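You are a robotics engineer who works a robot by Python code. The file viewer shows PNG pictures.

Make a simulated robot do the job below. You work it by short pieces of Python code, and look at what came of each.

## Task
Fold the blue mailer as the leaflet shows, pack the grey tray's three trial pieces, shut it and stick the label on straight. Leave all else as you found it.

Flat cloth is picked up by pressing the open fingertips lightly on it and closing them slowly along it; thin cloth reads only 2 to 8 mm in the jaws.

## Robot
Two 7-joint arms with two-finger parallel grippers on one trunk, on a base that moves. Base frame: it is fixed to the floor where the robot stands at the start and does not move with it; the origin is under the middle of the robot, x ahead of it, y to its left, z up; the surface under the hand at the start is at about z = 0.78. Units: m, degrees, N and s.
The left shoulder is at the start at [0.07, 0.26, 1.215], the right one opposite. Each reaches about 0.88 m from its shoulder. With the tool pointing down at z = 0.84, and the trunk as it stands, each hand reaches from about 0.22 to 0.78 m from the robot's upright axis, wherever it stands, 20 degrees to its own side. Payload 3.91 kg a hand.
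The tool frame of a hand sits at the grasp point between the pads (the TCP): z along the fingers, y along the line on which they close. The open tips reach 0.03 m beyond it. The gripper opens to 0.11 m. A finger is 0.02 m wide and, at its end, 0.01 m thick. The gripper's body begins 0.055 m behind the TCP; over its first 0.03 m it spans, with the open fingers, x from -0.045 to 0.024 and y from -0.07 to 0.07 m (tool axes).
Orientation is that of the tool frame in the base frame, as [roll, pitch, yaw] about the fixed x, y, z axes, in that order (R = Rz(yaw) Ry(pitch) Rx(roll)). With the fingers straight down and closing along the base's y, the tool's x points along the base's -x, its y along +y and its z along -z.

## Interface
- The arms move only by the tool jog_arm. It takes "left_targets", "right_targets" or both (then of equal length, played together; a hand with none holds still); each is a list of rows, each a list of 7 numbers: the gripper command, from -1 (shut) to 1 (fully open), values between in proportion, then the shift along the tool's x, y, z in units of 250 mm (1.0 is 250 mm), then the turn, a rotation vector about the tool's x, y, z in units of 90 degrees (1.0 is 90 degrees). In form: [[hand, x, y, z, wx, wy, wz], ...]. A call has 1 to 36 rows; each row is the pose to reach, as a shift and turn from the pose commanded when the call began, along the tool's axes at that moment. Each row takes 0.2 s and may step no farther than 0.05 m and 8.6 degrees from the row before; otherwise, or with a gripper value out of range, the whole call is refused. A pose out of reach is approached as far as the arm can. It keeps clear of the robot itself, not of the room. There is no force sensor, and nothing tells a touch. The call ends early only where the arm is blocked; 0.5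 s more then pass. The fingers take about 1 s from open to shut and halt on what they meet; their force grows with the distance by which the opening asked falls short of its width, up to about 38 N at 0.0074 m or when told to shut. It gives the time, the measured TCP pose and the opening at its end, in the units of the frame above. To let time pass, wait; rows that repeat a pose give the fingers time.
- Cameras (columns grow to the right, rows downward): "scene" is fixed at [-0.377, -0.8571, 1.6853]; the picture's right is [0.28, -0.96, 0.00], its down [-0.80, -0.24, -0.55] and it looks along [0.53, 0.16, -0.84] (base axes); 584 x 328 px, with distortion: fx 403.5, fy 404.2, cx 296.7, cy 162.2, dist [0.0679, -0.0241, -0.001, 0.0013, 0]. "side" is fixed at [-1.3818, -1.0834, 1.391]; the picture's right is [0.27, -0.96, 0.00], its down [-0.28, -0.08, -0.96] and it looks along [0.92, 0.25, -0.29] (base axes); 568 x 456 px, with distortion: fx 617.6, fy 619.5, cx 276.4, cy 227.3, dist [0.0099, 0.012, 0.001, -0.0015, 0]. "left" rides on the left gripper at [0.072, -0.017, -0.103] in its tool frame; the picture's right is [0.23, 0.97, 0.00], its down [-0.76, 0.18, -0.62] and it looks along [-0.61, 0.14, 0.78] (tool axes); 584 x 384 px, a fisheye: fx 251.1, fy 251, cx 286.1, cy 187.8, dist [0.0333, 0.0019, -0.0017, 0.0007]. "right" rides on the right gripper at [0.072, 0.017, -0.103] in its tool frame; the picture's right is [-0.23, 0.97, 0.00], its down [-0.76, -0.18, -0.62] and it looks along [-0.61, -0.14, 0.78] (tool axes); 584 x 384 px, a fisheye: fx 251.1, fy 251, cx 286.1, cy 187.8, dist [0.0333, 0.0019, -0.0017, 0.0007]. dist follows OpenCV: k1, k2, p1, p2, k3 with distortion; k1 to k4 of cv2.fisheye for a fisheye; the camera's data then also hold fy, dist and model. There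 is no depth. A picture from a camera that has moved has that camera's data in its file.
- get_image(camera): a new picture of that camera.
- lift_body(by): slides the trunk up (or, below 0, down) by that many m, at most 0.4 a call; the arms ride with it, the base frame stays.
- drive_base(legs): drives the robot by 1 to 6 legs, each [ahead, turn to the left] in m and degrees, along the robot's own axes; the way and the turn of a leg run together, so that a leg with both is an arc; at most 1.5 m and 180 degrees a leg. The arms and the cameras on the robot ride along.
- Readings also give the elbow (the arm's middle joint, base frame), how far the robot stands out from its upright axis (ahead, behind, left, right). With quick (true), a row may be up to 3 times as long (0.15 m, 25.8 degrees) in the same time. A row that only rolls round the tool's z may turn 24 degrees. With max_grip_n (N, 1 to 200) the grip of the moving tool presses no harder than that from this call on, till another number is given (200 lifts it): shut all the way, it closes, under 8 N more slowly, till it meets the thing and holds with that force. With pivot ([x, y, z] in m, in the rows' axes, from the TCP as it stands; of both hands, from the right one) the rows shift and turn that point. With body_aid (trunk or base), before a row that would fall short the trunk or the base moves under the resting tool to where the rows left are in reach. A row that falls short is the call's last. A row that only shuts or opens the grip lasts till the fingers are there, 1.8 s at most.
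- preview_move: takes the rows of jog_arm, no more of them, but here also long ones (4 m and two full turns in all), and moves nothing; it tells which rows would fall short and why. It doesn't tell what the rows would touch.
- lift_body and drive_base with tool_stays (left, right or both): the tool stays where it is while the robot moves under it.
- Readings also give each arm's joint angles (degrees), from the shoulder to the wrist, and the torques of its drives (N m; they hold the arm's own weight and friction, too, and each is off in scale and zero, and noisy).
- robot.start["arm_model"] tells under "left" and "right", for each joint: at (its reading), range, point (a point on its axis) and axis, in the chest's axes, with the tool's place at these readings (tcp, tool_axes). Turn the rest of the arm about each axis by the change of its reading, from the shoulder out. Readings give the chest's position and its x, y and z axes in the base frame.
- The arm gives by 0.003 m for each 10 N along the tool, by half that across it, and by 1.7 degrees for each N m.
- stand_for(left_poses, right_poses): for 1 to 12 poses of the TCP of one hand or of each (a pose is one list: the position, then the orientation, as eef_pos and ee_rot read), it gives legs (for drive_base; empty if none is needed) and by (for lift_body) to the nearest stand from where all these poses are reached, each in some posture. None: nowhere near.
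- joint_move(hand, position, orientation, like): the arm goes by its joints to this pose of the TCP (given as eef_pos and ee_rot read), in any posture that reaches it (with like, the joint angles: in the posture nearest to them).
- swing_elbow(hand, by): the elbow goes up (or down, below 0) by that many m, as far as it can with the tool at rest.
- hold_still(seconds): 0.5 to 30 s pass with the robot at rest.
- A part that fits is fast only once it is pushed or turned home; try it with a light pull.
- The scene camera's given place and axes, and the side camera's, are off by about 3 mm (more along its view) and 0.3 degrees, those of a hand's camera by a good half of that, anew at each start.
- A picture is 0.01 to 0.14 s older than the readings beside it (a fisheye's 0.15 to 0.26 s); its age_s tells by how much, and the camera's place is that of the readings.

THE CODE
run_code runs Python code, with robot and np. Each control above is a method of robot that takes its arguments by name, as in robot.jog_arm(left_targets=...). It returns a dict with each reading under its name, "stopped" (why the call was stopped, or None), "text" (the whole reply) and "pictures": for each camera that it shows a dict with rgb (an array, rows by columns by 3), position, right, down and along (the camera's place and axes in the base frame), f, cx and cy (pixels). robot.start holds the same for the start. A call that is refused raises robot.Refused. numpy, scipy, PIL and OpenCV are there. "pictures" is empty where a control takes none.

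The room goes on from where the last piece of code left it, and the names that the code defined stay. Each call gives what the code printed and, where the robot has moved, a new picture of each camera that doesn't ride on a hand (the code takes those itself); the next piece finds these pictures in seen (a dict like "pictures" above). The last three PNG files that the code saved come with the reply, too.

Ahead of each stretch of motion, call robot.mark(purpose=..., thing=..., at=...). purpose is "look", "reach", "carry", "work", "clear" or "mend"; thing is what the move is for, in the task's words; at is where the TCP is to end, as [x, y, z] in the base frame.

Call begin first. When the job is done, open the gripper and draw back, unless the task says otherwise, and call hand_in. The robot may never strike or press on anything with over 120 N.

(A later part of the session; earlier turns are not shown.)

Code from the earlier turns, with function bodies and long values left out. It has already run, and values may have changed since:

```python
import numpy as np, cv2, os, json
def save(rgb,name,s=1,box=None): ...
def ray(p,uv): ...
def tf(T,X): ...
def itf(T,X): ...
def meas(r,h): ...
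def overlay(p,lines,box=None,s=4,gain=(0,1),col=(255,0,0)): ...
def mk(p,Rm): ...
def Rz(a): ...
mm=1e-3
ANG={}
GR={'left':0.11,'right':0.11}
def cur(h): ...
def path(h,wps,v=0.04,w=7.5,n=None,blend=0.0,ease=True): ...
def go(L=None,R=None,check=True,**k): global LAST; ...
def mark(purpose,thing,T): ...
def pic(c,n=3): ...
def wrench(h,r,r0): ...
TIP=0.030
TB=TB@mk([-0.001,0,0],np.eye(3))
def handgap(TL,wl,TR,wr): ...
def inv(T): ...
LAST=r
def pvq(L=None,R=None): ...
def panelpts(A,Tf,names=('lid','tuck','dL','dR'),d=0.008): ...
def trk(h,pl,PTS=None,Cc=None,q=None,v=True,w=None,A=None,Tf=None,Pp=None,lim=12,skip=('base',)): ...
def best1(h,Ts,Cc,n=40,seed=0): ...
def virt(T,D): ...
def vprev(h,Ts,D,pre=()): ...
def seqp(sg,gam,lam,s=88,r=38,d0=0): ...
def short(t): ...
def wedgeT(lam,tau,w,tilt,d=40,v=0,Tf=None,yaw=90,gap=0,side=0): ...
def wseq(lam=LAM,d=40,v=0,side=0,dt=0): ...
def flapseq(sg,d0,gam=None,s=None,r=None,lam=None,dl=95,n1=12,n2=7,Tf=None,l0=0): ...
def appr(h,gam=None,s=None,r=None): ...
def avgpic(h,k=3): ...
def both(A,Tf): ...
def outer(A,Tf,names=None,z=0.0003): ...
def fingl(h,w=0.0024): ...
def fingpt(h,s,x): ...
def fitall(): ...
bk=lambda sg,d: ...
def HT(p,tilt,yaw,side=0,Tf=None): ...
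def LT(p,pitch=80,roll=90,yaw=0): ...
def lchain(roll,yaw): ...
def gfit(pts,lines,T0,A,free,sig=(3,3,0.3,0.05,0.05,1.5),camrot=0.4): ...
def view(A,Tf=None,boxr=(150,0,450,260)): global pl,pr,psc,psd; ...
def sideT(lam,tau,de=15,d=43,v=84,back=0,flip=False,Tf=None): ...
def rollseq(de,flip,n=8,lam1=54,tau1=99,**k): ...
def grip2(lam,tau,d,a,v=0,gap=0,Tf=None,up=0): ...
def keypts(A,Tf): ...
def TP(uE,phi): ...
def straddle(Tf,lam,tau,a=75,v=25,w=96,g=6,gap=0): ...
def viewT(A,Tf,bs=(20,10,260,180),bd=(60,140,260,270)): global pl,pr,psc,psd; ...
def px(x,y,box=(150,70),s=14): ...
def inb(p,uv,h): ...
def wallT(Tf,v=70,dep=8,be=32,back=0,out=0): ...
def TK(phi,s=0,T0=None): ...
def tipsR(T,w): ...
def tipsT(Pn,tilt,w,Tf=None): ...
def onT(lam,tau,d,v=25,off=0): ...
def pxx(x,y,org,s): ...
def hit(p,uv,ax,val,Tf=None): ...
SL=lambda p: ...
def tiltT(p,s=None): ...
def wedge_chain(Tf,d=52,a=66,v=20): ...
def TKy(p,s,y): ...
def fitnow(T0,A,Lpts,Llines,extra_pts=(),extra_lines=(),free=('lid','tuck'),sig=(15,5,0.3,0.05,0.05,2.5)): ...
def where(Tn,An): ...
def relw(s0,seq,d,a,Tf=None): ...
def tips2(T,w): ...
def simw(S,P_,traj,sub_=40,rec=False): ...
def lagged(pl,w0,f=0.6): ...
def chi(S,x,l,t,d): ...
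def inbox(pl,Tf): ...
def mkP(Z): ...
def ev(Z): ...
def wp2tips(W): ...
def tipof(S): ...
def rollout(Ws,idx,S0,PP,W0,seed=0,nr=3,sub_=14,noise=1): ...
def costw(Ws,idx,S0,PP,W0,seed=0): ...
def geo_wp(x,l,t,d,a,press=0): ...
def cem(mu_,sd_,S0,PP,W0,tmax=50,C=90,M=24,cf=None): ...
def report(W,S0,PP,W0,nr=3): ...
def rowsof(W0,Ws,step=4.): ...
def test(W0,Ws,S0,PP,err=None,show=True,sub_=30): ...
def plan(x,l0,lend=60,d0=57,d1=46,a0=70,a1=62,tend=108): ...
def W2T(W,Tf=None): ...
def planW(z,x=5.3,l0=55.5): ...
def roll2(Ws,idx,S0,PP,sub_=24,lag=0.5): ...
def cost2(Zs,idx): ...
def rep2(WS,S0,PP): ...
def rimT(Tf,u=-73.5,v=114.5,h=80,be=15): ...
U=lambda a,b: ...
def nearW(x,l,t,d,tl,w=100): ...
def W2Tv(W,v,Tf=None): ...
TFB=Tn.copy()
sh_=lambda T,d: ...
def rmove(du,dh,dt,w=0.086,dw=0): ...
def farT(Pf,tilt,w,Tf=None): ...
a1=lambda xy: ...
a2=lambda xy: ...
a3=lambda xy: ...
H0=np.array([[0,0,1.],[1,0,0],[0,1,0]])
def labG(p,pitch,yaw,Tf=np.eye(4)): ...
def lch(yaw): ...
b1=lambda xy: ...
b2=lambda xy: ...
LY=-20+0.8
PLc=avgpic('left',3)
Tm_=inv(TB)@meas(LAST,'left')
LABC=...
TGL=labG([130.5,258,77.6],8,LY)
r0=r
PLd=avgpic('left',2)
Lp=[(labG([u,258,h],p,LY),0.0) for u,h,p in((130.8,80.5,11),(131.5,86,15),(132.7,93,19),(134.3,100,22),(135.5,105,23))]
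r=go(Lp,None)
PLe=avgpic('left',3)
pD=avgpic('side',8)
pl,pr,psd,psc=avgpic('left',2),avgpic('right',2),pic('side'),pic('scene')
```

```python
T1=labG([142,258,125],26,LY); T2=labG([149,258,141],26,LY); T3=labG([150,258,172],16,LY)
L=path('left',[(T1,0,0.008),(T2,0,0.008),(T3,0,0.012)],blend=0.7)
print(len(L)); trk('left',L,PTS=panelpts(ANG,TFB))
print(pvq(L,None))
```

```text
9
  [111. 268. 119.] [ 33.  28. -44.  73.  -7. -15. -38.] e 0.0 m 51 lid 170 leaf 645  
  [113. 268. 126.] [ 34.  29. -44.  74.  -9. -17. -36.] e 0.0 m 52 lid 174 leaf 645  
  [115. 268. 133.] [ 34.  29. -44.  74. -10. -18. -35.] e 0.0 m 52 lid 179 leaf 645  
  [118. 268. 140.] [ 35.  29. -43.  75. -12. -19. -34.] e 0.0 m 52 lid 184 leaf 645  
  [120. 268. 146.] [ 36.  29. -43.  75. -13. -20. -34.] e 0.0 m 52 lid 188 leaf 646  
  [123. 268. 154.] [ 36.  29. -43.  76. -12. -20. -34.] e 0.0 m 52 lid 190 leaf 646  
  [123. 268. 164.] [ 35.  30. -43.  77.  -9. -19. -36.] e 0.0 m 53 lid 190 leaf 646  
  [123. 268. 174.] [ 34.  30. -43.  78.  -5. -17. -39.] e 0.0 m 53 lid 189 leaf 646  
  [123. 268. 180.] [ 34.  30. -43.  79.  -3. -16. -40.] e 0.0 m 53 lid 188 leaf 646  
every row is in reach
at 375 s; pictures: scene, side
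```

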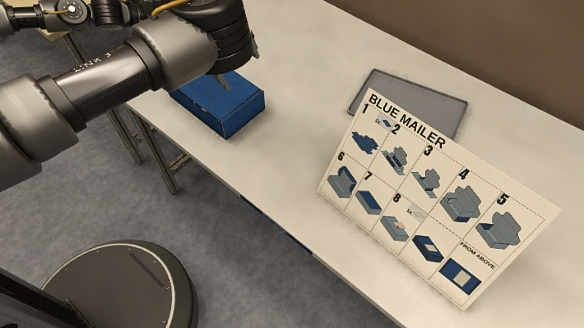

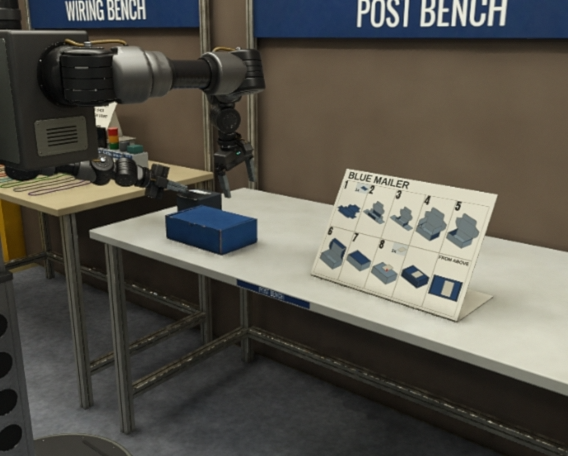

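```python
mark('work','label',T3); r=go(L,None)
pl,psd,psc=avgpic('left',2),pic('side'),pic('scene')
save(np.clip(pl['rgb'],0,255),'a.png',2); save(psd['rgb'],'b.png',7,(100,130,260,260))
```

```text
preview: every row is in reach
t 377.2 stopped None chest z 1.311
  left cmd [122.8 267.9 179.8] err [ 0.6  1.4 -0.9] rot [0.  0.  0.2] w 0.0 q [ 34.  30. -43.  78.  -3. -16. -40.]
  right cmd [ 27.7 -92.7 208.6] err [ 0.6  0.5 -1.1] rot [-0.  -0.1  0.1] w 0.1004 q [  90.   13. -105.   77.  -69.  -10.   64.]
at 377 s; pictures: scene, side, a.png, b.png
```

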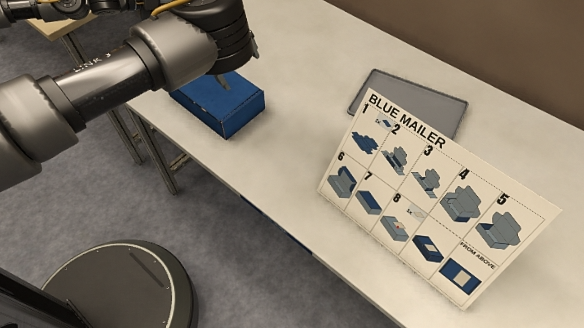

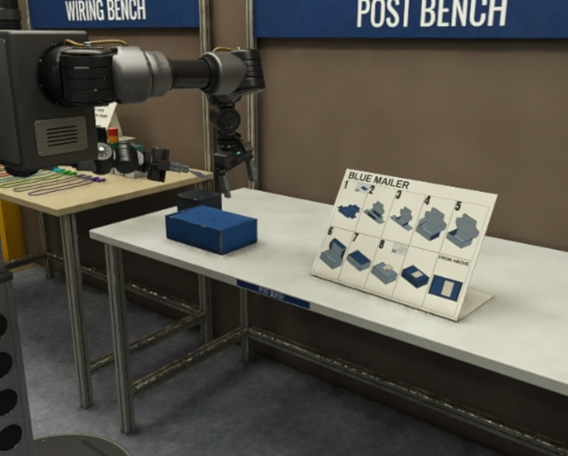

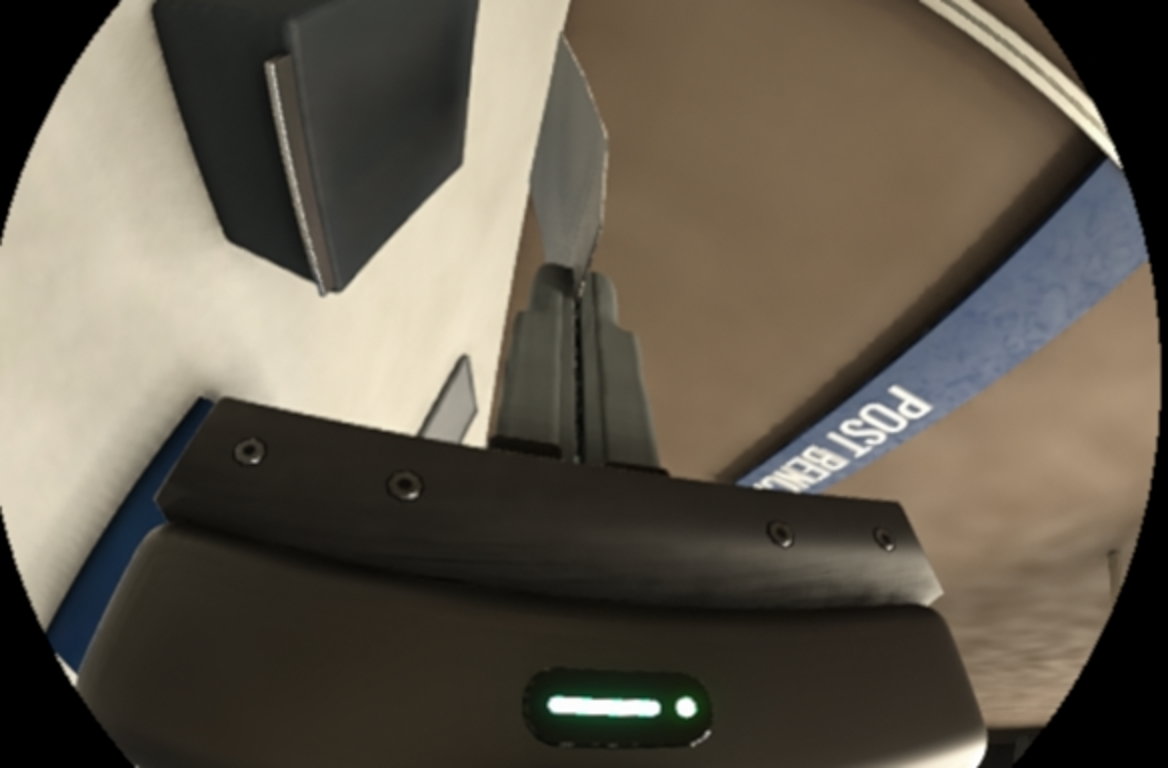

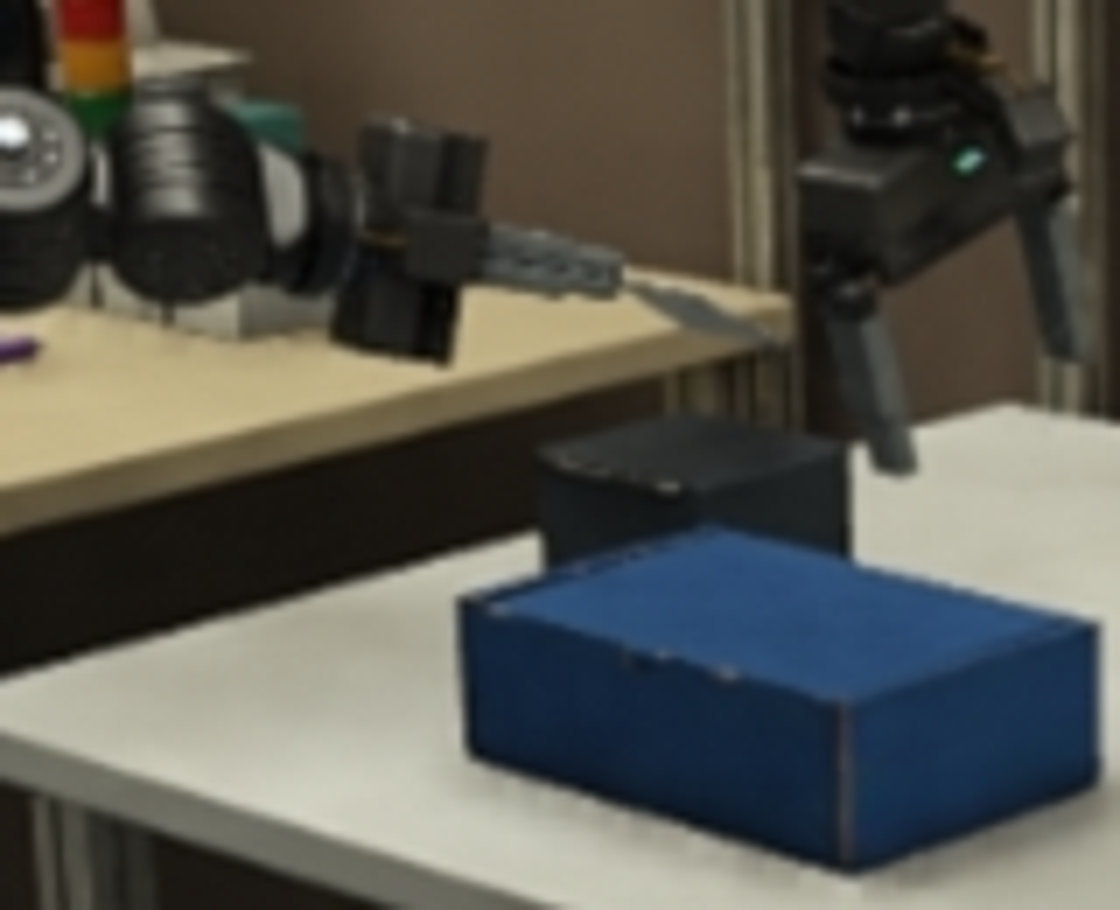

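```python
def labshape(T,over=14,dv=2.4,dy=20.,droop=20.,W=75.,Ln=113.,n=12):
    """label edge points (TB, m) for left tool pose T; over = length behind the fingertip centre"""
    Rm=T[:3,:3]@H0.T@Rz(dy)   # label axes: x along, y left, z up
    tip=T[:3,3]+T[:3,:3]@np.array([0,0,TIP])
    F=Ln-over; s=np.linspace(0,F,n+1); sm=(s[1:]+s[:-1])/2/F
    th=np.radians(droop)*(1-(1-sm)**3)
    x=np.r_[-over,0,np.cumsum(np.cos(th))*F/n]; z=np.r_[0,0,-np.cumsum(np.sin(th))*F/n]
    Lf=np.c_[x,np.full_like(x,dv+W/2),z]*mm@Rm.T+tip; Rt=np.c_[x,np.full_like(x,dv-W/2),z]*mm@Rm.T+tip
    return Lf,Rt
def labline(T,**k):
    Lf,Rt=labshape(T,**k); return tf(TB,np.vstack([Lf,Rt[::-1],Lf[:1]]))
Tl=inv(TB)@pl['tool']
ln=labline(Tl,droop=18)
save(np.hstack([overlay(pl,[ln],(240,0,340,170),7,(0,1.4)),overlay(pl,[],(240,0,340,170),7,(0,1.4))]),'a.png')
save(np.vstack([overlay(psd,[ln],(165,150,235,190),16,(0,1.4)),overlay(psd,[],(165,150,235,190),16,(0,1.4))]),'b.png')
print((labshape(Tl,droop=18)[0][-1]*1e3).round(1))
```

```text
[235.6 300.8 121.6]
at 377 s; pictures: a.png, b.png
```

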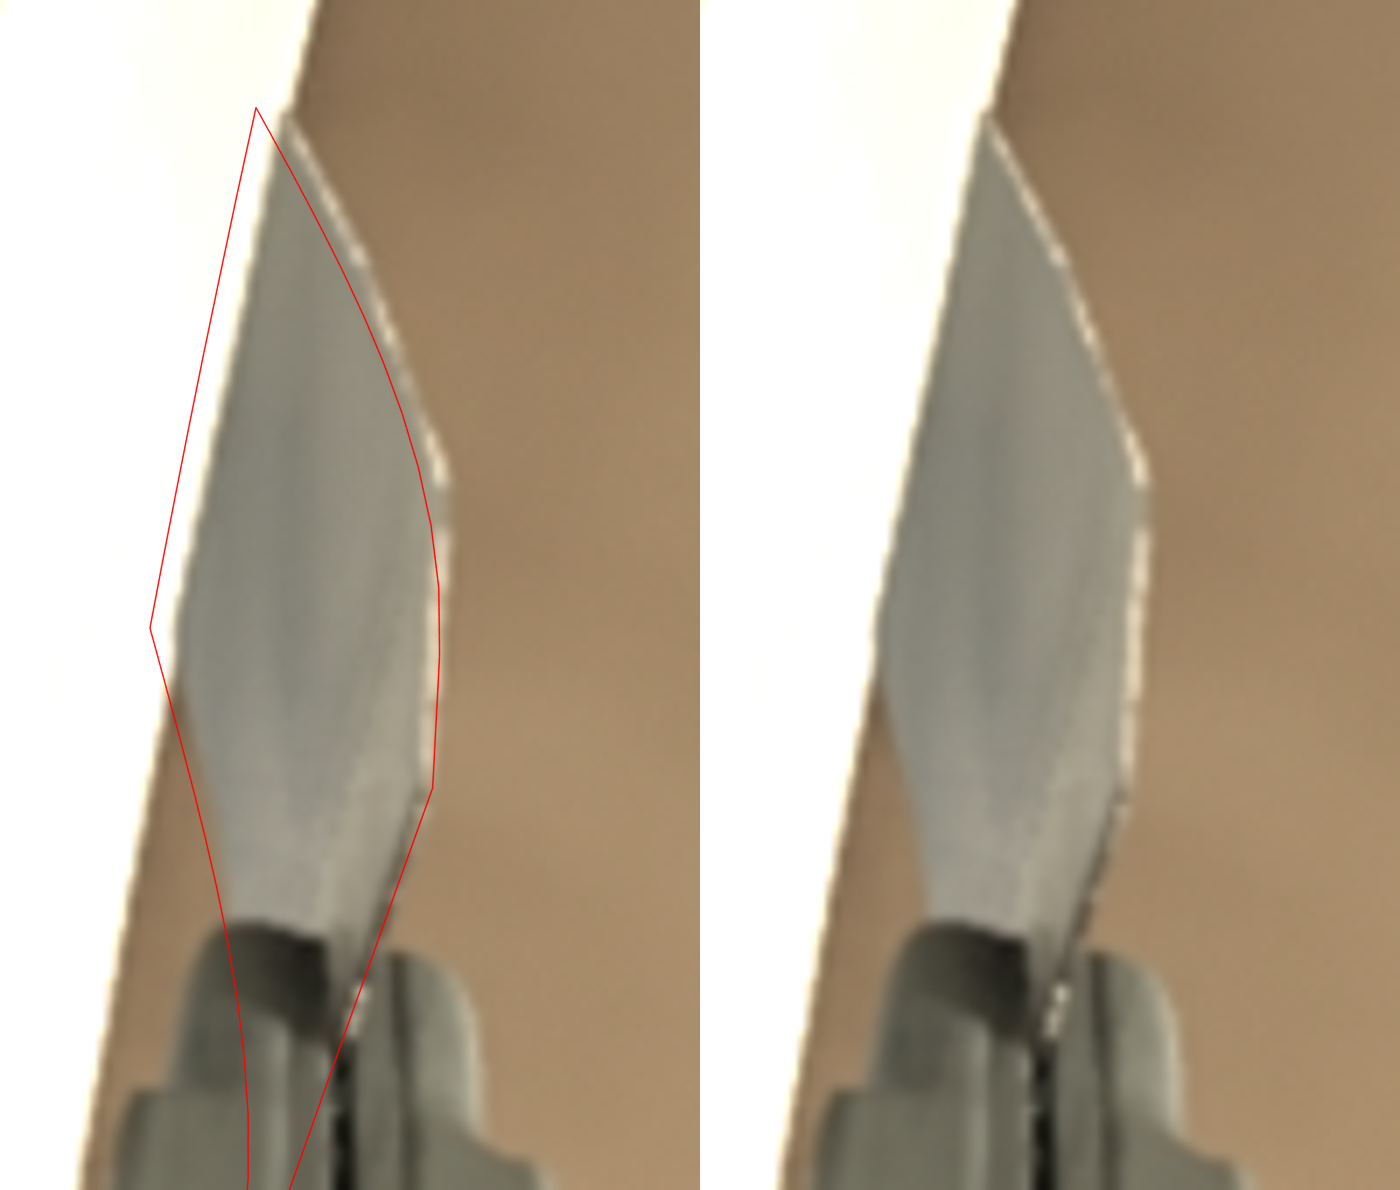

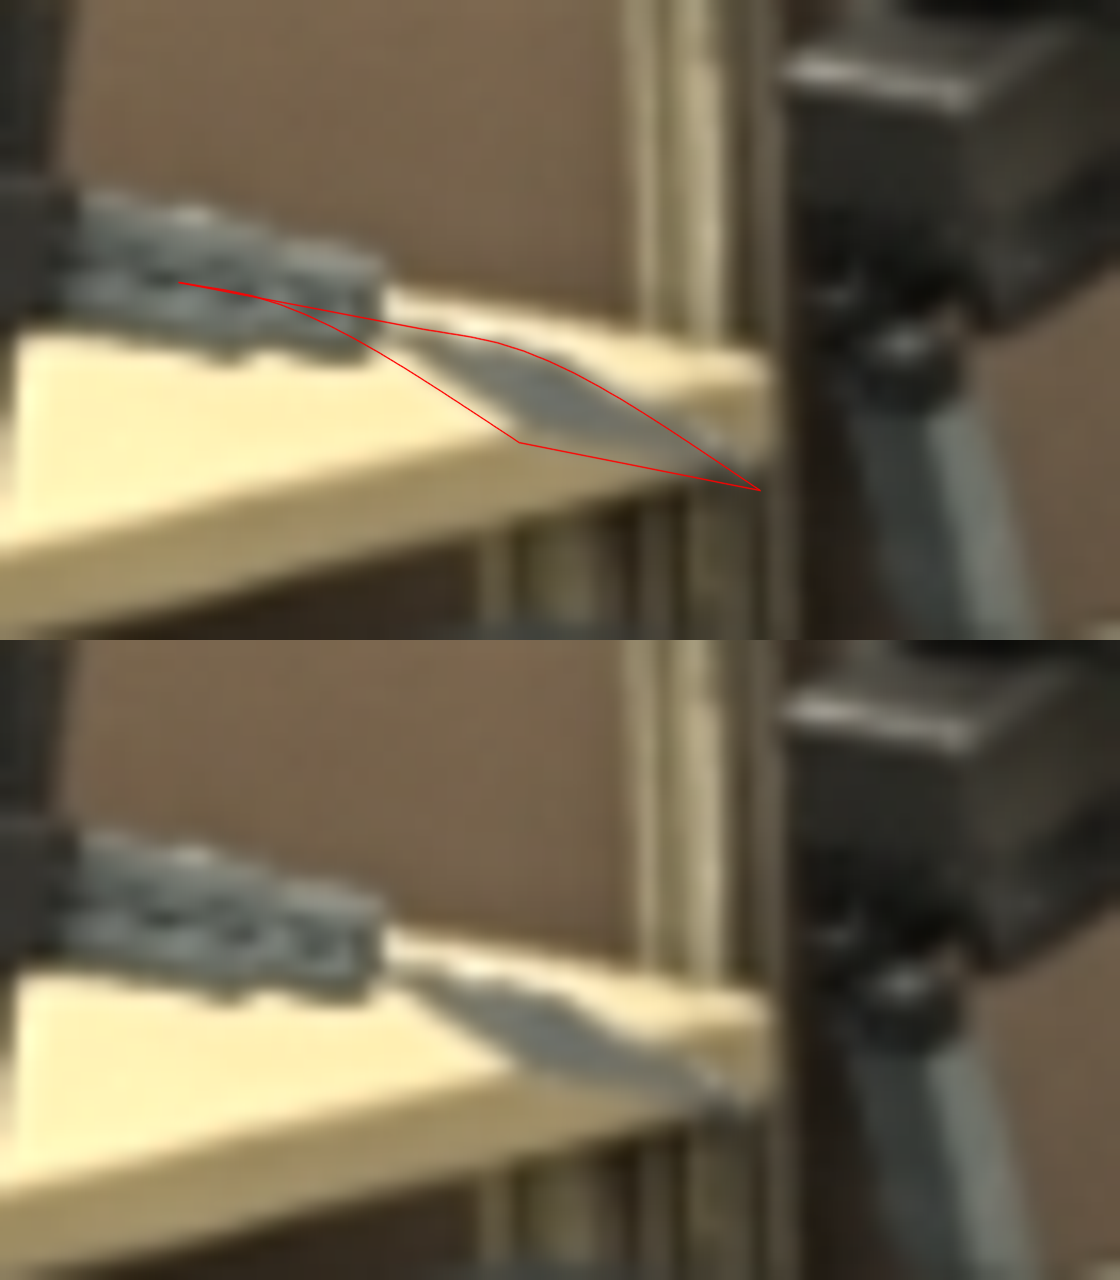

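```python
TA_=labG([-29,-21.4,142],17,-20,TFB)
Tm=labG([40,110,175],16,-19.6)
L=path('left',[(Tm,0,0.035),(TA_,0,0.025)],blend=2.0)
print(len(L)); trk('left',L,PTS=panelpts(ANG,TFB))
print([handgap(T,0,cur('right'),GR['right']) for T,_ in L])
print([round(labshape(T,droop=15)[0][-1][2]*1e3) for T,_ in L])
Lf,Rt=labshape(TA_,droop=15); print((itf(TFB,np.array([Lf[-1],Rt[-1],Lf[0],Rt[0]]))*1e3).round(1))
print(pvq(L,None))
```

```text
12
  [113. 255. 180.] [ 33.  29. -43.  81.  -2. -18. -41.] e 0.0 m 52 lid 178 leaf 633  
  [ 93. 228. 181.] [ 30.  28. -44.  86.   1. -22. -43.] e 0.0 m 51 lid 161 leaf 607  
  [ 73. 201. 181.] [ 28.  27. -46.  90.   4. -26. -45.] e 0.0 m 50 lid 148 leaf 582  
  [ 54. 175. 182.] [ 27.  25. -47.  94.   8. -30. -48.] e 0.0 m 48 lid 141 leaf 558  
  [ 37. 150. 181.] [ 25.  23. -49.  96.  12. -32. -52.] e 0.0 m 46 lid 139 leaf 535  
  [ 19. 124. 179.] [ 24.  21. -51.  98.  16. -34. -56.] e 0.0 m 44 lid 142 leaf 513  
  [  7. 102. 175.] [ 22.  18. -53.  98.  20. -35. -60.] e 0.0 m 41 lid 144 leaf 492  
  [ -5.  80. 171.] [ 22.  15. -54.  98.  23. -35. -63.] e 0.0 m 38 lid 149 leaf 472  
  [-14.  58. 165.] [ 21.  13. -56.  97.  26. -35. -66.] e 0.0 m 36 lid 151 leaf 453  
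  [-24.  37. 159.] [ 20.  10. -58.  96.  29. -35. -68.] e 0.0 m 33 lid 151 leaf 434  
  [-33.  16. 153.] [ 19.   7. -59.  94.  32. -34. -71.] e 0.0 m 30 lid 152 leaf 416  
  [-37.   6. 150.] [ 19.   6. -60.  93.  33. -34. -72.] e 0.0 m 29 lid 153 leaf 407  
[279, 252, 225, 198, 173, 148, 126, 105, 87, 73, 65, 64]
[127, 128, 128, 129, 127, 126, 122, 117, 111, 105, 99, 95]
[[ 58.   18.5  95.2]
 [ 58.  -56.5  95.2]
 [-42.4  18.5 146.1]
 [-42.4 -56.5 146.1]]
every row is in reach
at 377 s; pictures: scene, side
```

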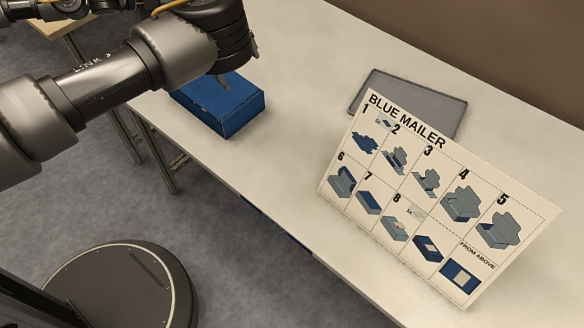

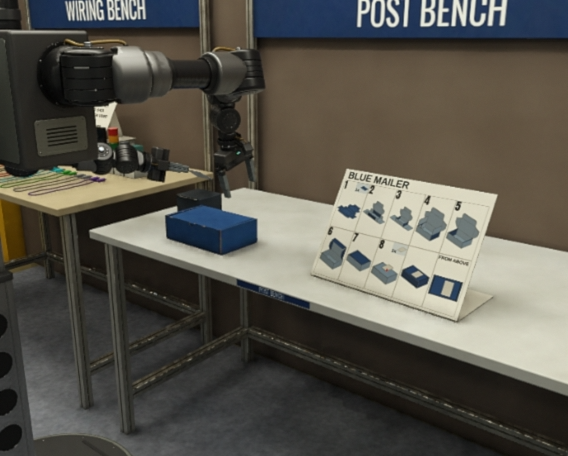

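```python
mark('carry','label',TA_); r=go(L,None)
def viewL(**k):
    global pl,pr,psd,psc,Tl
    pl,pr,psd,psc=avgpic('left',2),avgpic('right',2),pic('side'),pic('scene')
    Tl=inv(TB)@pl['tool']; ln=[(labline(Tl,**k),(0,255,0))]
    tg=[(tf(TB@TFB,np.array([[-57,-57,78.5],[57,-57,78.5],[57,19,78.5],[-57,19,78.5],[-57,-57,78.5]])*mm),(255,255,0))]
    Bn=outer(ANG,TFB,('lid',))
    save(np.vstack([overlay(psc,Bn+ln+tg,(150,55,290,145),9,(0,1.3)),overlay(psd,Bn+ln+tg,(140,175,280,260),9,(0,1.4))]),'a.png')
    save(overlay(pr,Bn+ln+tg,(220,50,460,250),5.5,(0,1.2)),'b.png')
    save(overlay(pl,Bn+ln+tg,(100,0,400,240),4.5,(0,1.2)),'c.png')
viewL(droop=15)
```

```text
preview: every row is in reach
t 380.0 stopped None chest z 1.311
  left cmd [-37.4   6.  150.2] err [ 0.7 -0.  -1.1] rot [ 0.3 -0.1  0. ] w 0.0 q [ 18.   6. -59.  93.  32. -33. -72.]
  right cmd [ 27.7 -92.7 208.6] err [ 0.5  0.2 -1. ] rot [-0.1 -0.1  0.1] w 0.1004 q [  90.   13. -105.   77.  -69.  -10.   64.]
at 380 s; pictures: scene, side, a.png, b.png, c.png
```

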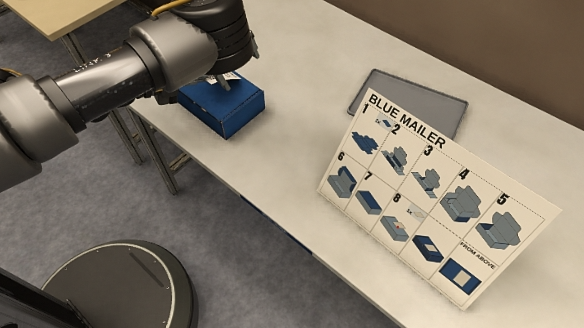

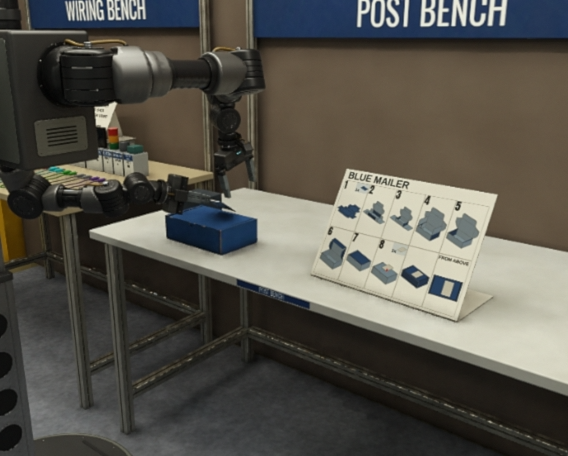

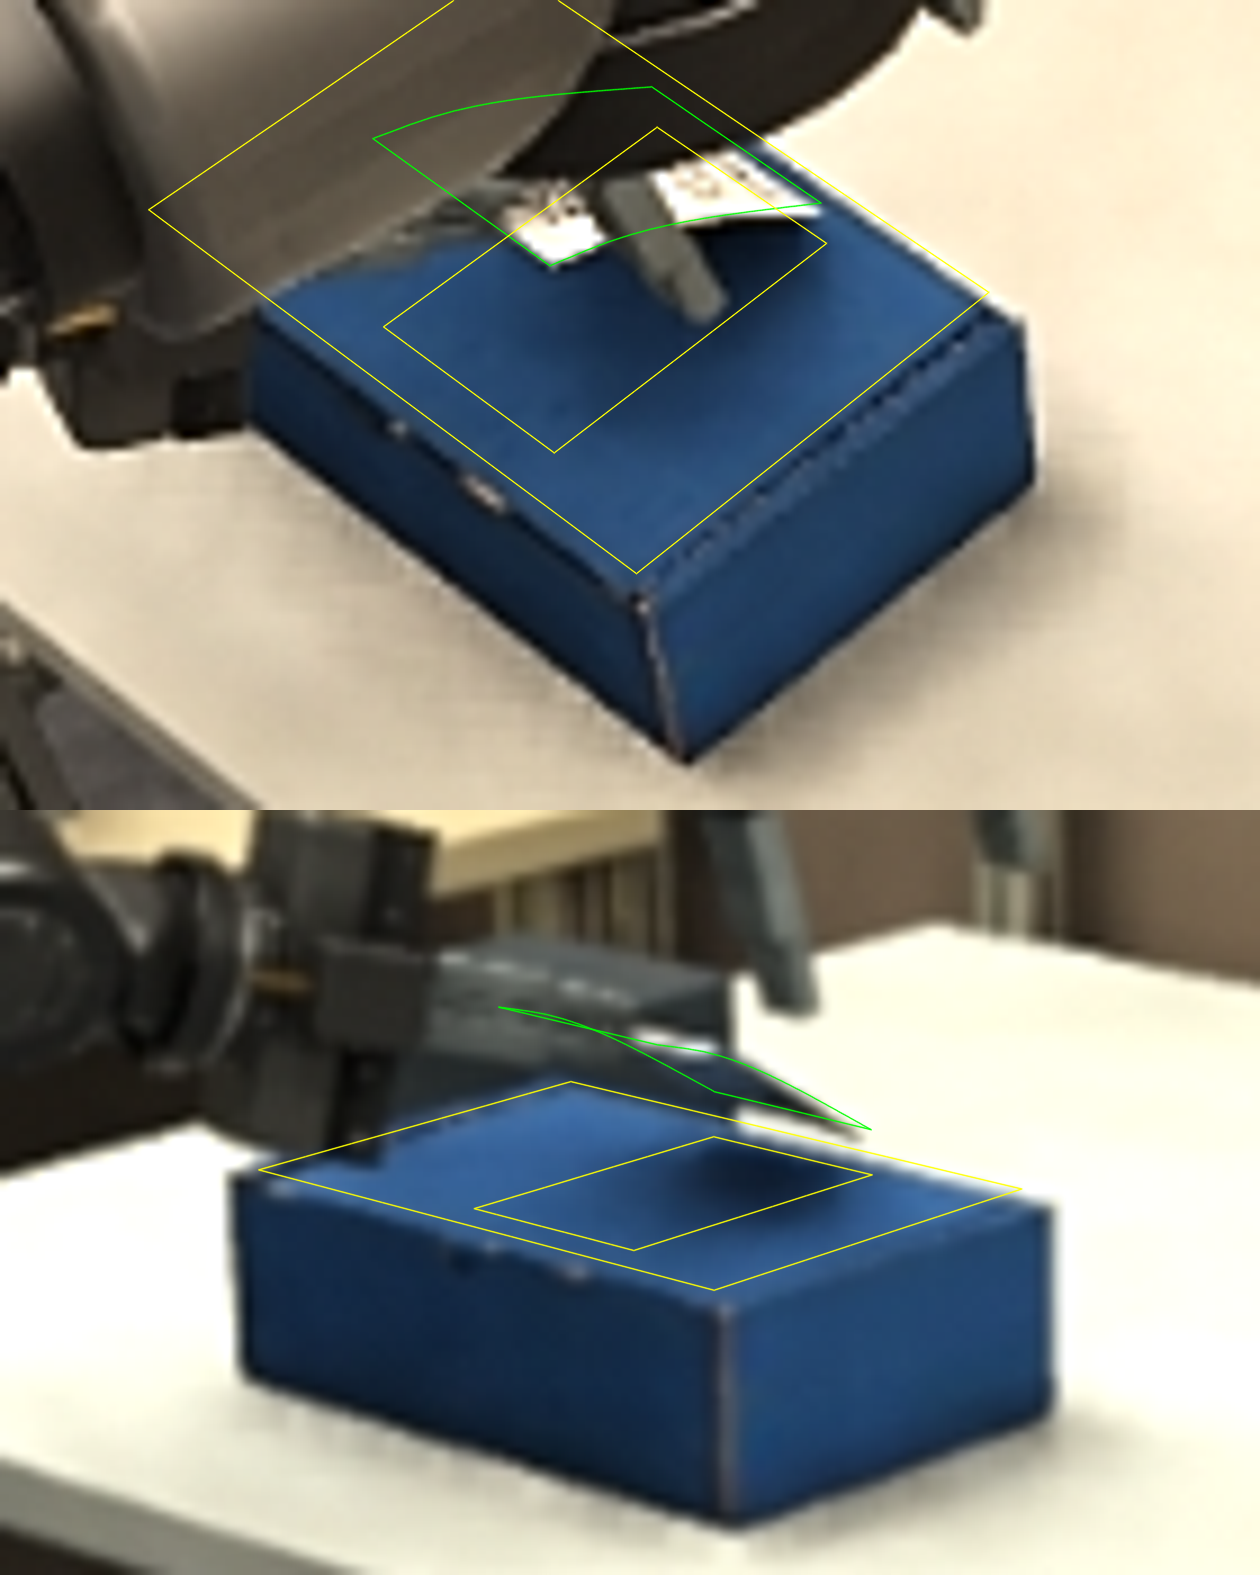

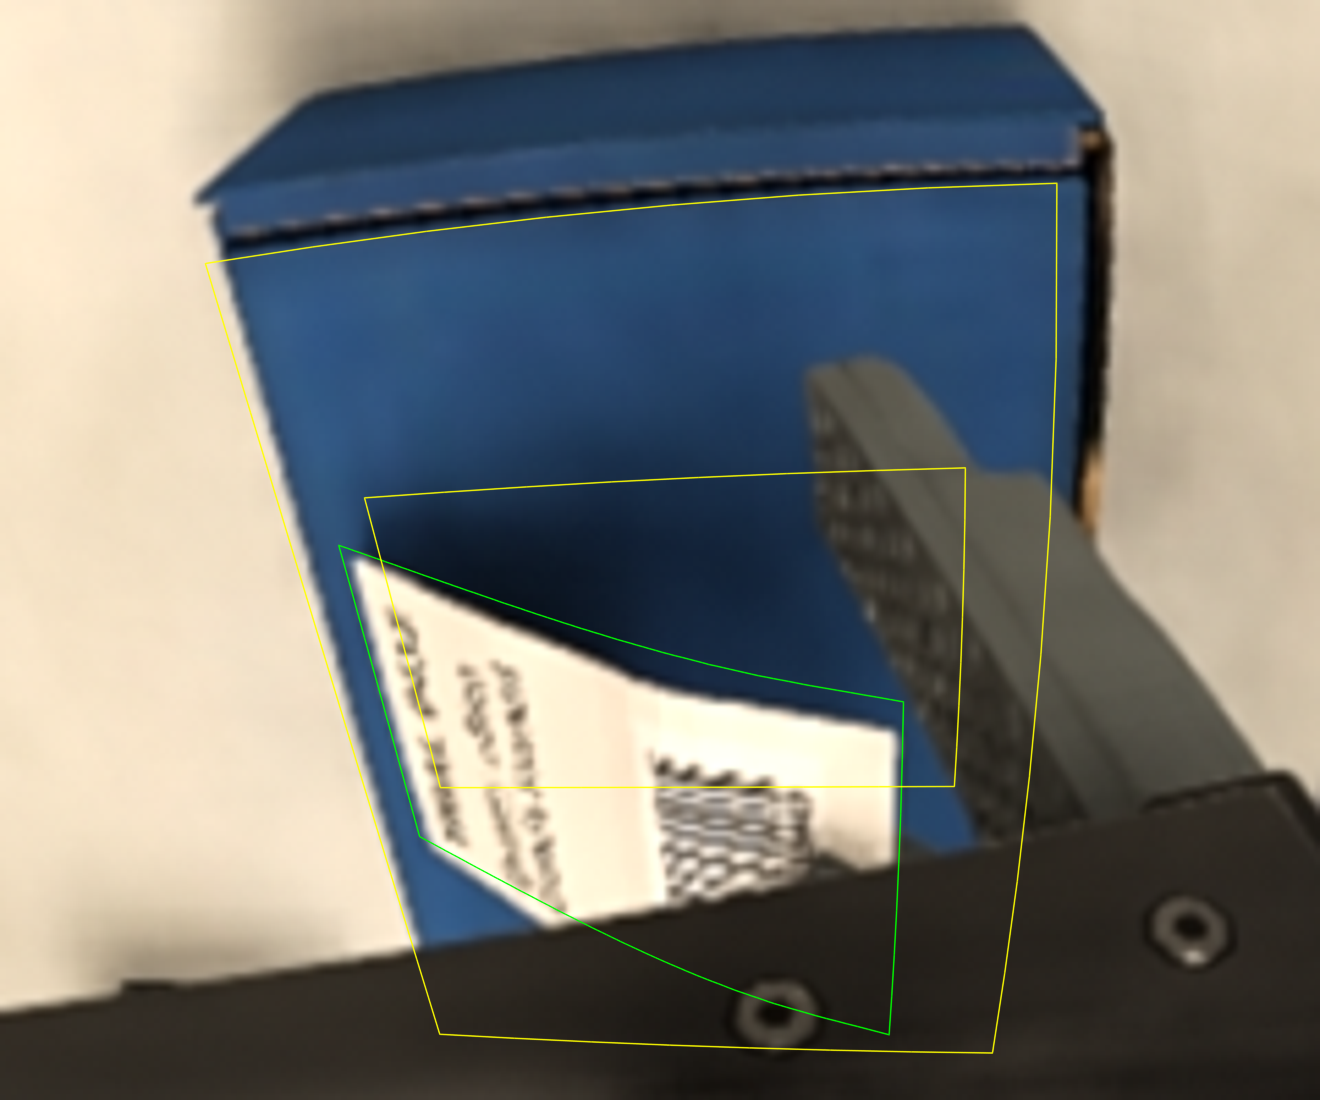

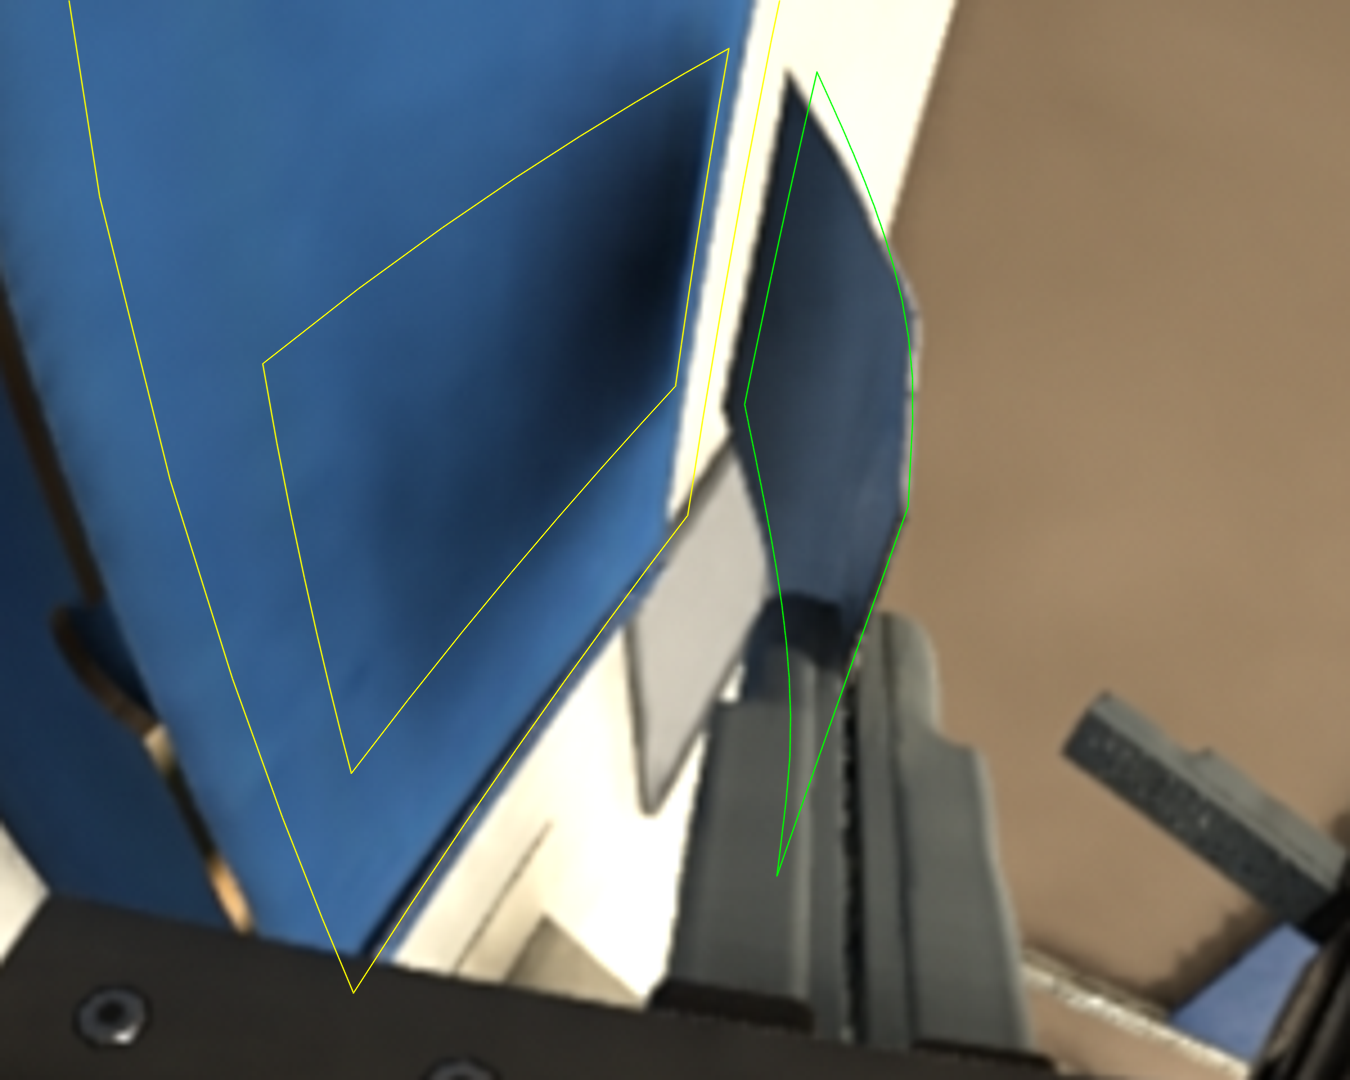

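```python
def tr2(obs):
    A=np.zeros((3,3)); b=np.zeros(3); R_=[]
    for p,uv in obs:
        d=ray(p,uv); d=d/np.linalg.norm(d); M=np.eye(3)-np.outer(d,d); A+=M; b+=M@p['position']; R_.append((M,p['position']))
    X=np.linalg.solve(A,b); return (itf(TB@TFB,X[None])[0]*1e3).round(1),[round(np.linalg.norm(M@(X-o))*1e3,1) for M,o in R_]
R_=lambda x,y:pxx(x,y,(220,50),5.5); L_=lambda x,y:pxx(x,y,(100,0),4.5)
print('far right',tr2([(pr,R_(353,556)),(pl,L_(724,406))]))
print('far left',tr2([(pr,R_(428,848)),(pl,L_(787,67))]))
print('near right on h',[hit(pr,R_(898,734),2,h) for h in (143,145,147)],[hit(pr,R_(893,865),2,h) for h in (145,)])
print('near left',[hit(pl,L_(908,507),1,v) for v in (18,20,22)])
for h in (75,77,79):
    print(h,'right edge',[hit(pr,R_(*q),2,h)[:2] for q in ((235,250),(600,198),(1080,174))],'hinge',[hit(pr,R_(*q),2,h)[:2] for q in ((226,260),(300,520),(420,943))],'front',[hit(pr,R_(*q),2,h)[:2] for q in ((1087,180),(1082,350),(1075,505))])
    print('   L front',[hit(pl,L_(*q),2,h)[:2] for q in ((3,268),(103,595),(252,925))],'hinge',[hit(pl,L_(*q),2,h)[:2] for q in ((753,3),(715,250),(668,510))],'right',[hit(pl,L_(*q),2,h)[:2] for q in ((358,950),(500,752),(620,600))])
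```

```text
far right (array([ 54.9, -53.9,  92.4]), [np.float64(1.9), np.float64(1.9)])
far left (array([55.6, 21.2, 92.6]), [np.float64(2.8), np.float64(2.8)])
near right on h [array([-41.7, -48.7, 143. ]), array([-41.6, -50.4, 145. ]), array([-41.5, -52. , 147. ])] [array([-41.5, -23.7, 145. ])]
near left [array([-41.5,  18. , 145.2]), array([-43.9,  20. , 145.5]), array([-46.3,  22. , 145.7])]
75 right edge [array([  70.4, -109.8]), array([   2.7, -110.5]), array([ -77.6, -109.6])] hinge [array([  72.8, -108.1]), array([ 73.4, -50.9]), array([74.8, 76.6])] front [array([ -78.8, -108.6]), array([-78.3, -77.9]), array([-78.3, -46.7])]
   L front [array([-81. ,  43.9]), array([-82.4,   6.1]), array([-83., -67.])] hinge [array([73.2, 22.9]), array([ 76.5, -33.6]), array([  71.7, -107.2])] right [array([ -64.7, -110.1]), array([  -9.4, -113.4]), array([  47.5, -118.6])]
77 right edge [array([  69.5, -110.4]), array([   2.4, -111.2]), array([ -77.2, -110.2])] hinge [array([  71.8, -108.8]), array([ 72.4, -52.1]), array([73.8, 74.3])] front [array([ -78.4, -109.2]), array([-77.9, -78.8]), array([-77.9, -47.9])]
   L front [array([-82.1,  45.1]), array([-83.6,   8.3]), array([-84.1, -63.1])] hinge [array([68.2, 24.6]), array([ 71.4, -30.5]), array([  66.7, -102.2])] right [array([ -66.3, -105. ]), array([ -12.4, -108.3]), array([  43.1, -113.3])]
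79 right edge [array([  68.6, -111. ]), array([   2.1, -111.8]), array([ -76.8, -110.9])] hinge [array([  70.9, -109.4]), array([ 71.5, -53.2]), array([72.8, 72.1])] front [array([ -78. , -109.8]), array([-77.5, -79.7]), array([-77.5, -49.1])]
   L front [array([-83.3,  46.2]), array([-84.7,  10.4]), array([-85.3, -59.1])] hinge [array([63.1, 26.3]), array([ 66.3, -27.4]), array([ 61.7, -97.3])] right [array([ -67.9, -100. ]), array([ -15.4, -103.2]), array([  38.7, -108.1])]
at 380 s; pictures: none, as the robot has not moved
```

```python
VL=-23.9
Ps=[labG([-30.3,VL,127],17,-20,TFB),labG([-36,VL,115],17,-20,TFB),labG([-40.8,VL,102],17,-20,TFB),labG([-43.7,VL,91.5],17,-20,TFB)]
L=path('left',[(T,0,0.007) for T in Ps],blend=0.5)
RH_=tipsT([42,-45,128],15,0)
R=path('right',[(RH_,0.0,0.02)],n=len(L))
print(len(L)); trk('left',L,PTS=panelpts(ANG,TFB)); trk('right',R,PTS=panelpts(ANG,TFB))
print([handgap(a[0],0,b[0],b[1]) for a,b in zip(L,R)])
print(pvq(L,R))
for u in (42,14,-14,-44):
    for tl in (10,15,20):
        T=tipsT([u,-20,76],tl,0); print(u,tl,handgap(Ps[-1],0,T,0),end=' '); trk('right',[(T,0)],PTS=panelpts(ANG,TFB),lim=0)
```

```text
9
  [-38.   5. 147.] [ 18.   6. -59.  93.  32. -33. -72.] e 0.0 m 29 lid 151 leaf 406  
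  [-38.   4. 140.] [ 18.   5. -59.  92.  32. -32. -72.] e 0.0 m 28 lid 147 leaf 404  
  [-40.   4. 134.] [ 18.   5. -60.  91.  32. -31. -71.] e 0.0 m 28 lid 144 leaf 402  
  [-42.   3. 128.] [ 18.   5. -60.  90.  33. -30. -71.] e 0.0 m 28 lid 142 leaf 402  
  [-45.   3. 122.] [ 17.   5. -60.  89.  33. -29. -71.] e 0.0 m 28 lid 141 leaf 401  
  [-47.   4. 116.] [ 17.   5. -60.  88.  33. -28. -70.] e 0.0 m 28 lid 139 leaf 401  
  [-49.   4. 109.] [ 17.   5. -61.  88.  33. -27. -70.] e 0.0 m 28 lid 138 leaf 400  f-/lid:11.9
  [-51.   4. 103.] [ 16.   5. -61.  87.  33. -26. -70.] e 0.0 m 28 lid 137 leaf 400  f-/F:11.8 f-/lid:5.5 f-/tuck:11.4
  [-52.   4. 100.] [ 16.   5. -61.  86.  33. -25. -70.] e 0.0 m 28 lid 136 leaf 399  f+/lid:11.4 f-/F:8.5 f-/lid:2.3 f-/tuck:8.1
  [ 29. -89. 205.] [  90.   13. -105.   76.  -68.  -10.   64.] e 0.0 m 16 lid 268 leaf 284  
  [ 32. -81. 199.] [  89.   11. -106.   74.  -68.  -10.   63.] e 0.0 m 16 lid 261 leaf 290  
  [ 36. -73. 193.] [  89.   10. -106.   72.  -67.  -10.   63.] e 0.0 m 17 lid 255 leaf 296  
  [ 39. -64. 186.] [  88.    8. -107.   69.  -66.   -9.   62.] e 0.0 m 18 lid 248 leaf 302  
  [ 42. -56. 180.] [  87.    6. -107.   67.  -66.   -9.   61.] e 0.0 m 18 lid 241 leaf 309  
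  [ 45. -48. 173.] [  87.    5. -107.   64.  -65.   -8.   60.] e 0.0 m 19 lid 235 leaf 315  
  [ 48. -40. 167.] [  86.    3. -108.   61.  -65.   -8.   60.] e 0.0 m 19 lid 228 leaf 322  
  [ 51. -32. 160.] [  85.    1. -108.   58.  -64.   -7.   58.] e 0.0 m 20 lid 222 leaf 329  
  [ 53. -28. 157.] [  85.    0. -108.   56.  -64.   -7.   58.] e 0.0 m 20 lid 218 leaf 332  
[63, 57, 51, 49, 52, 58, 66, 74, 78]
every row is in reach
42 10 52   [ 55.  -3. 106.] [  78.  -12. -114.   29.  -62.    5.   47.] e 0.0 m 11 lid 171 leaf 353  f+/lid:-1.1 f-/lid:-1
42 15 44   [ 53.  -3. 105.] [  79.   -6. -111.   43.  -59.   -6.   53.] e 0.0 m 17 lid 166 leaf 351  f+/lid:-0.9 f-/lid:-1
42 20 36   [ 50.  -3. 104.] [  79.   -3. -110.   52.  -57.  -14.   57.] e 0.0 m 20 lid 159 leaf 338  f+/lid:-1.2 f-/lid:-0.9
14 10 33   [ 27.  -3. 106.] [  79.   -5. -110.   47.  -63.   -4.   56.] e 0.0 m 18 lid 172 leaf 349  f+/lid:-1.1 f-/lid:-1
14 15 30   [ 25.  -3. 105.] [  79.   -2. -110.   56.  -61.  -12.   60.] e 0.0 m 21 lid 167 leaf 336  f+/lid:-0.9 f-/lid:-1
14 20 23   [ 22.  -3. 104.] [  79.   -0. -110.   62.  -59.  -19.   63.] e 0.0 m 23 lid 160 leaf 328  f+/lid:-1.2 f-/lid:-0.9
-14 10 5   [ -1.  -3. 106.] [  80.   -2. -109.   59.  -64.   -9.   62.] e 0.0 m 20 lid 172 leaf 335  f+/lid:-1.1 f-/lid:-1
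-14 15 3   [ -3.  -3. 105.] [  79.    0. -109.   65.  -62.  -16.   66.] e 0.0 m 22 lid 168 leaf 327  f+/lid:-0.9 f-/lid:-1
-14 20 2   [ -6.  -3. 104.] [  79.    1. -109.   71.  -61.  -23.   69.] e 0.0 m 23 lid 163 leaf 322  f+/lid:-1.2 f-/lid:-0.9
-44 10 0   [-31.  -3. 105.] [  80.    1. -108.   69.  -66.  -13.   69.] e 0.0 m 18 lid 174 leaf 326  f+/lid:-1.1 f-/lid:-1
-44 15 0   [-33.  -3. 105.] [  79.    2. -108.   74.  -64.  -20.   72.] e 0.0 m 20 lid 172 leaf 321  f+/lid:-0.9 f-/lid:-1
-44 20 0   [-36.  -3. 104.] [  79.    3. -109.   78.  -63.  -27.   75.] e 0.0 m 21 lid 170 leaf 318  f+/lid:-1.2 f-/lid:-0.9
at 380 s; pictures: scene, side
```

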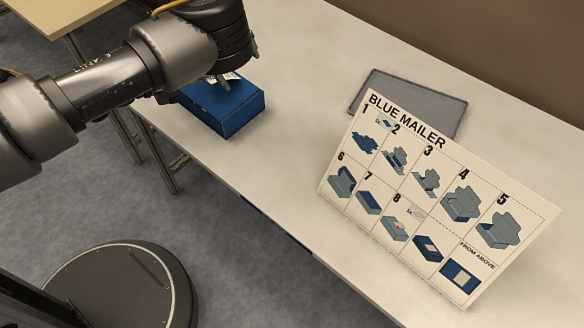

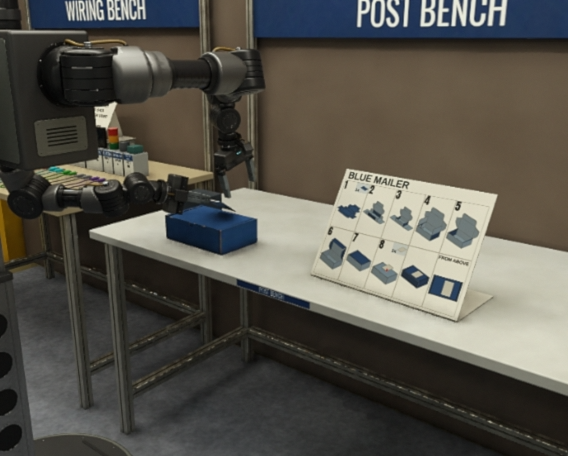

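```python
mark('carry','label',Ps[-1]); r=go(L,R)
def viewL2(bR=(150,0,480,250),sR=4):
    global pl,pr,psd,psc,Tl
    pl,pr,psd,psc=avgpic('left',2),avgpic('right',2),pic('side'),pic('scene')
    tg=[(tf(TB@TFB,np.array([[-59,-57,76.5],[54,-57,76.5],[54,19,76.5],[-59,19,76.5],[-59,-57,76.5]])*mm),(0,255,0)),
        (tf(TB@TFB,np.array([[-78,-110,76],[73.5,-110,76],[73.5,109,76],[-78,109,76],[-78,-110,76]])*mm),(255,255,0))]
    save(np.vstack([overlay(psc,tg,(150,55,290,145),9,(0,1.3)),overlay(psd,tg,(140,175,280,260),9,(0,1.4))]),'a.png')
    save(overlay(pr,tg,bR,sR,(0,1.1)),'b.png')
    save(overlay(pl,tg,(100,0,400,240),4.5,(0,1.2)),'c.png')
viewL2()
```

```text
preview: every row is in reach
t 382.2 stopped None chest z 1.311
  left cmd [-52.1   3.5  99.6] err [ 1.2  0.8 -1.6] rot [ 0.2 -0.  -0.1] w 0.0 q [ 16.   5. -60.  86.  33. -25. -70.]
  right cmd [ 52.7 -28.1 157. ] err [ 0.3  0.5 -1.8] rot [-0.2  0.4  0.2] w 0.0 q [  84.   -0. -108.   55.  -64.   -7.   57.]
at 382 s; pictures: scene, side, a.png, b.png, c.png
```

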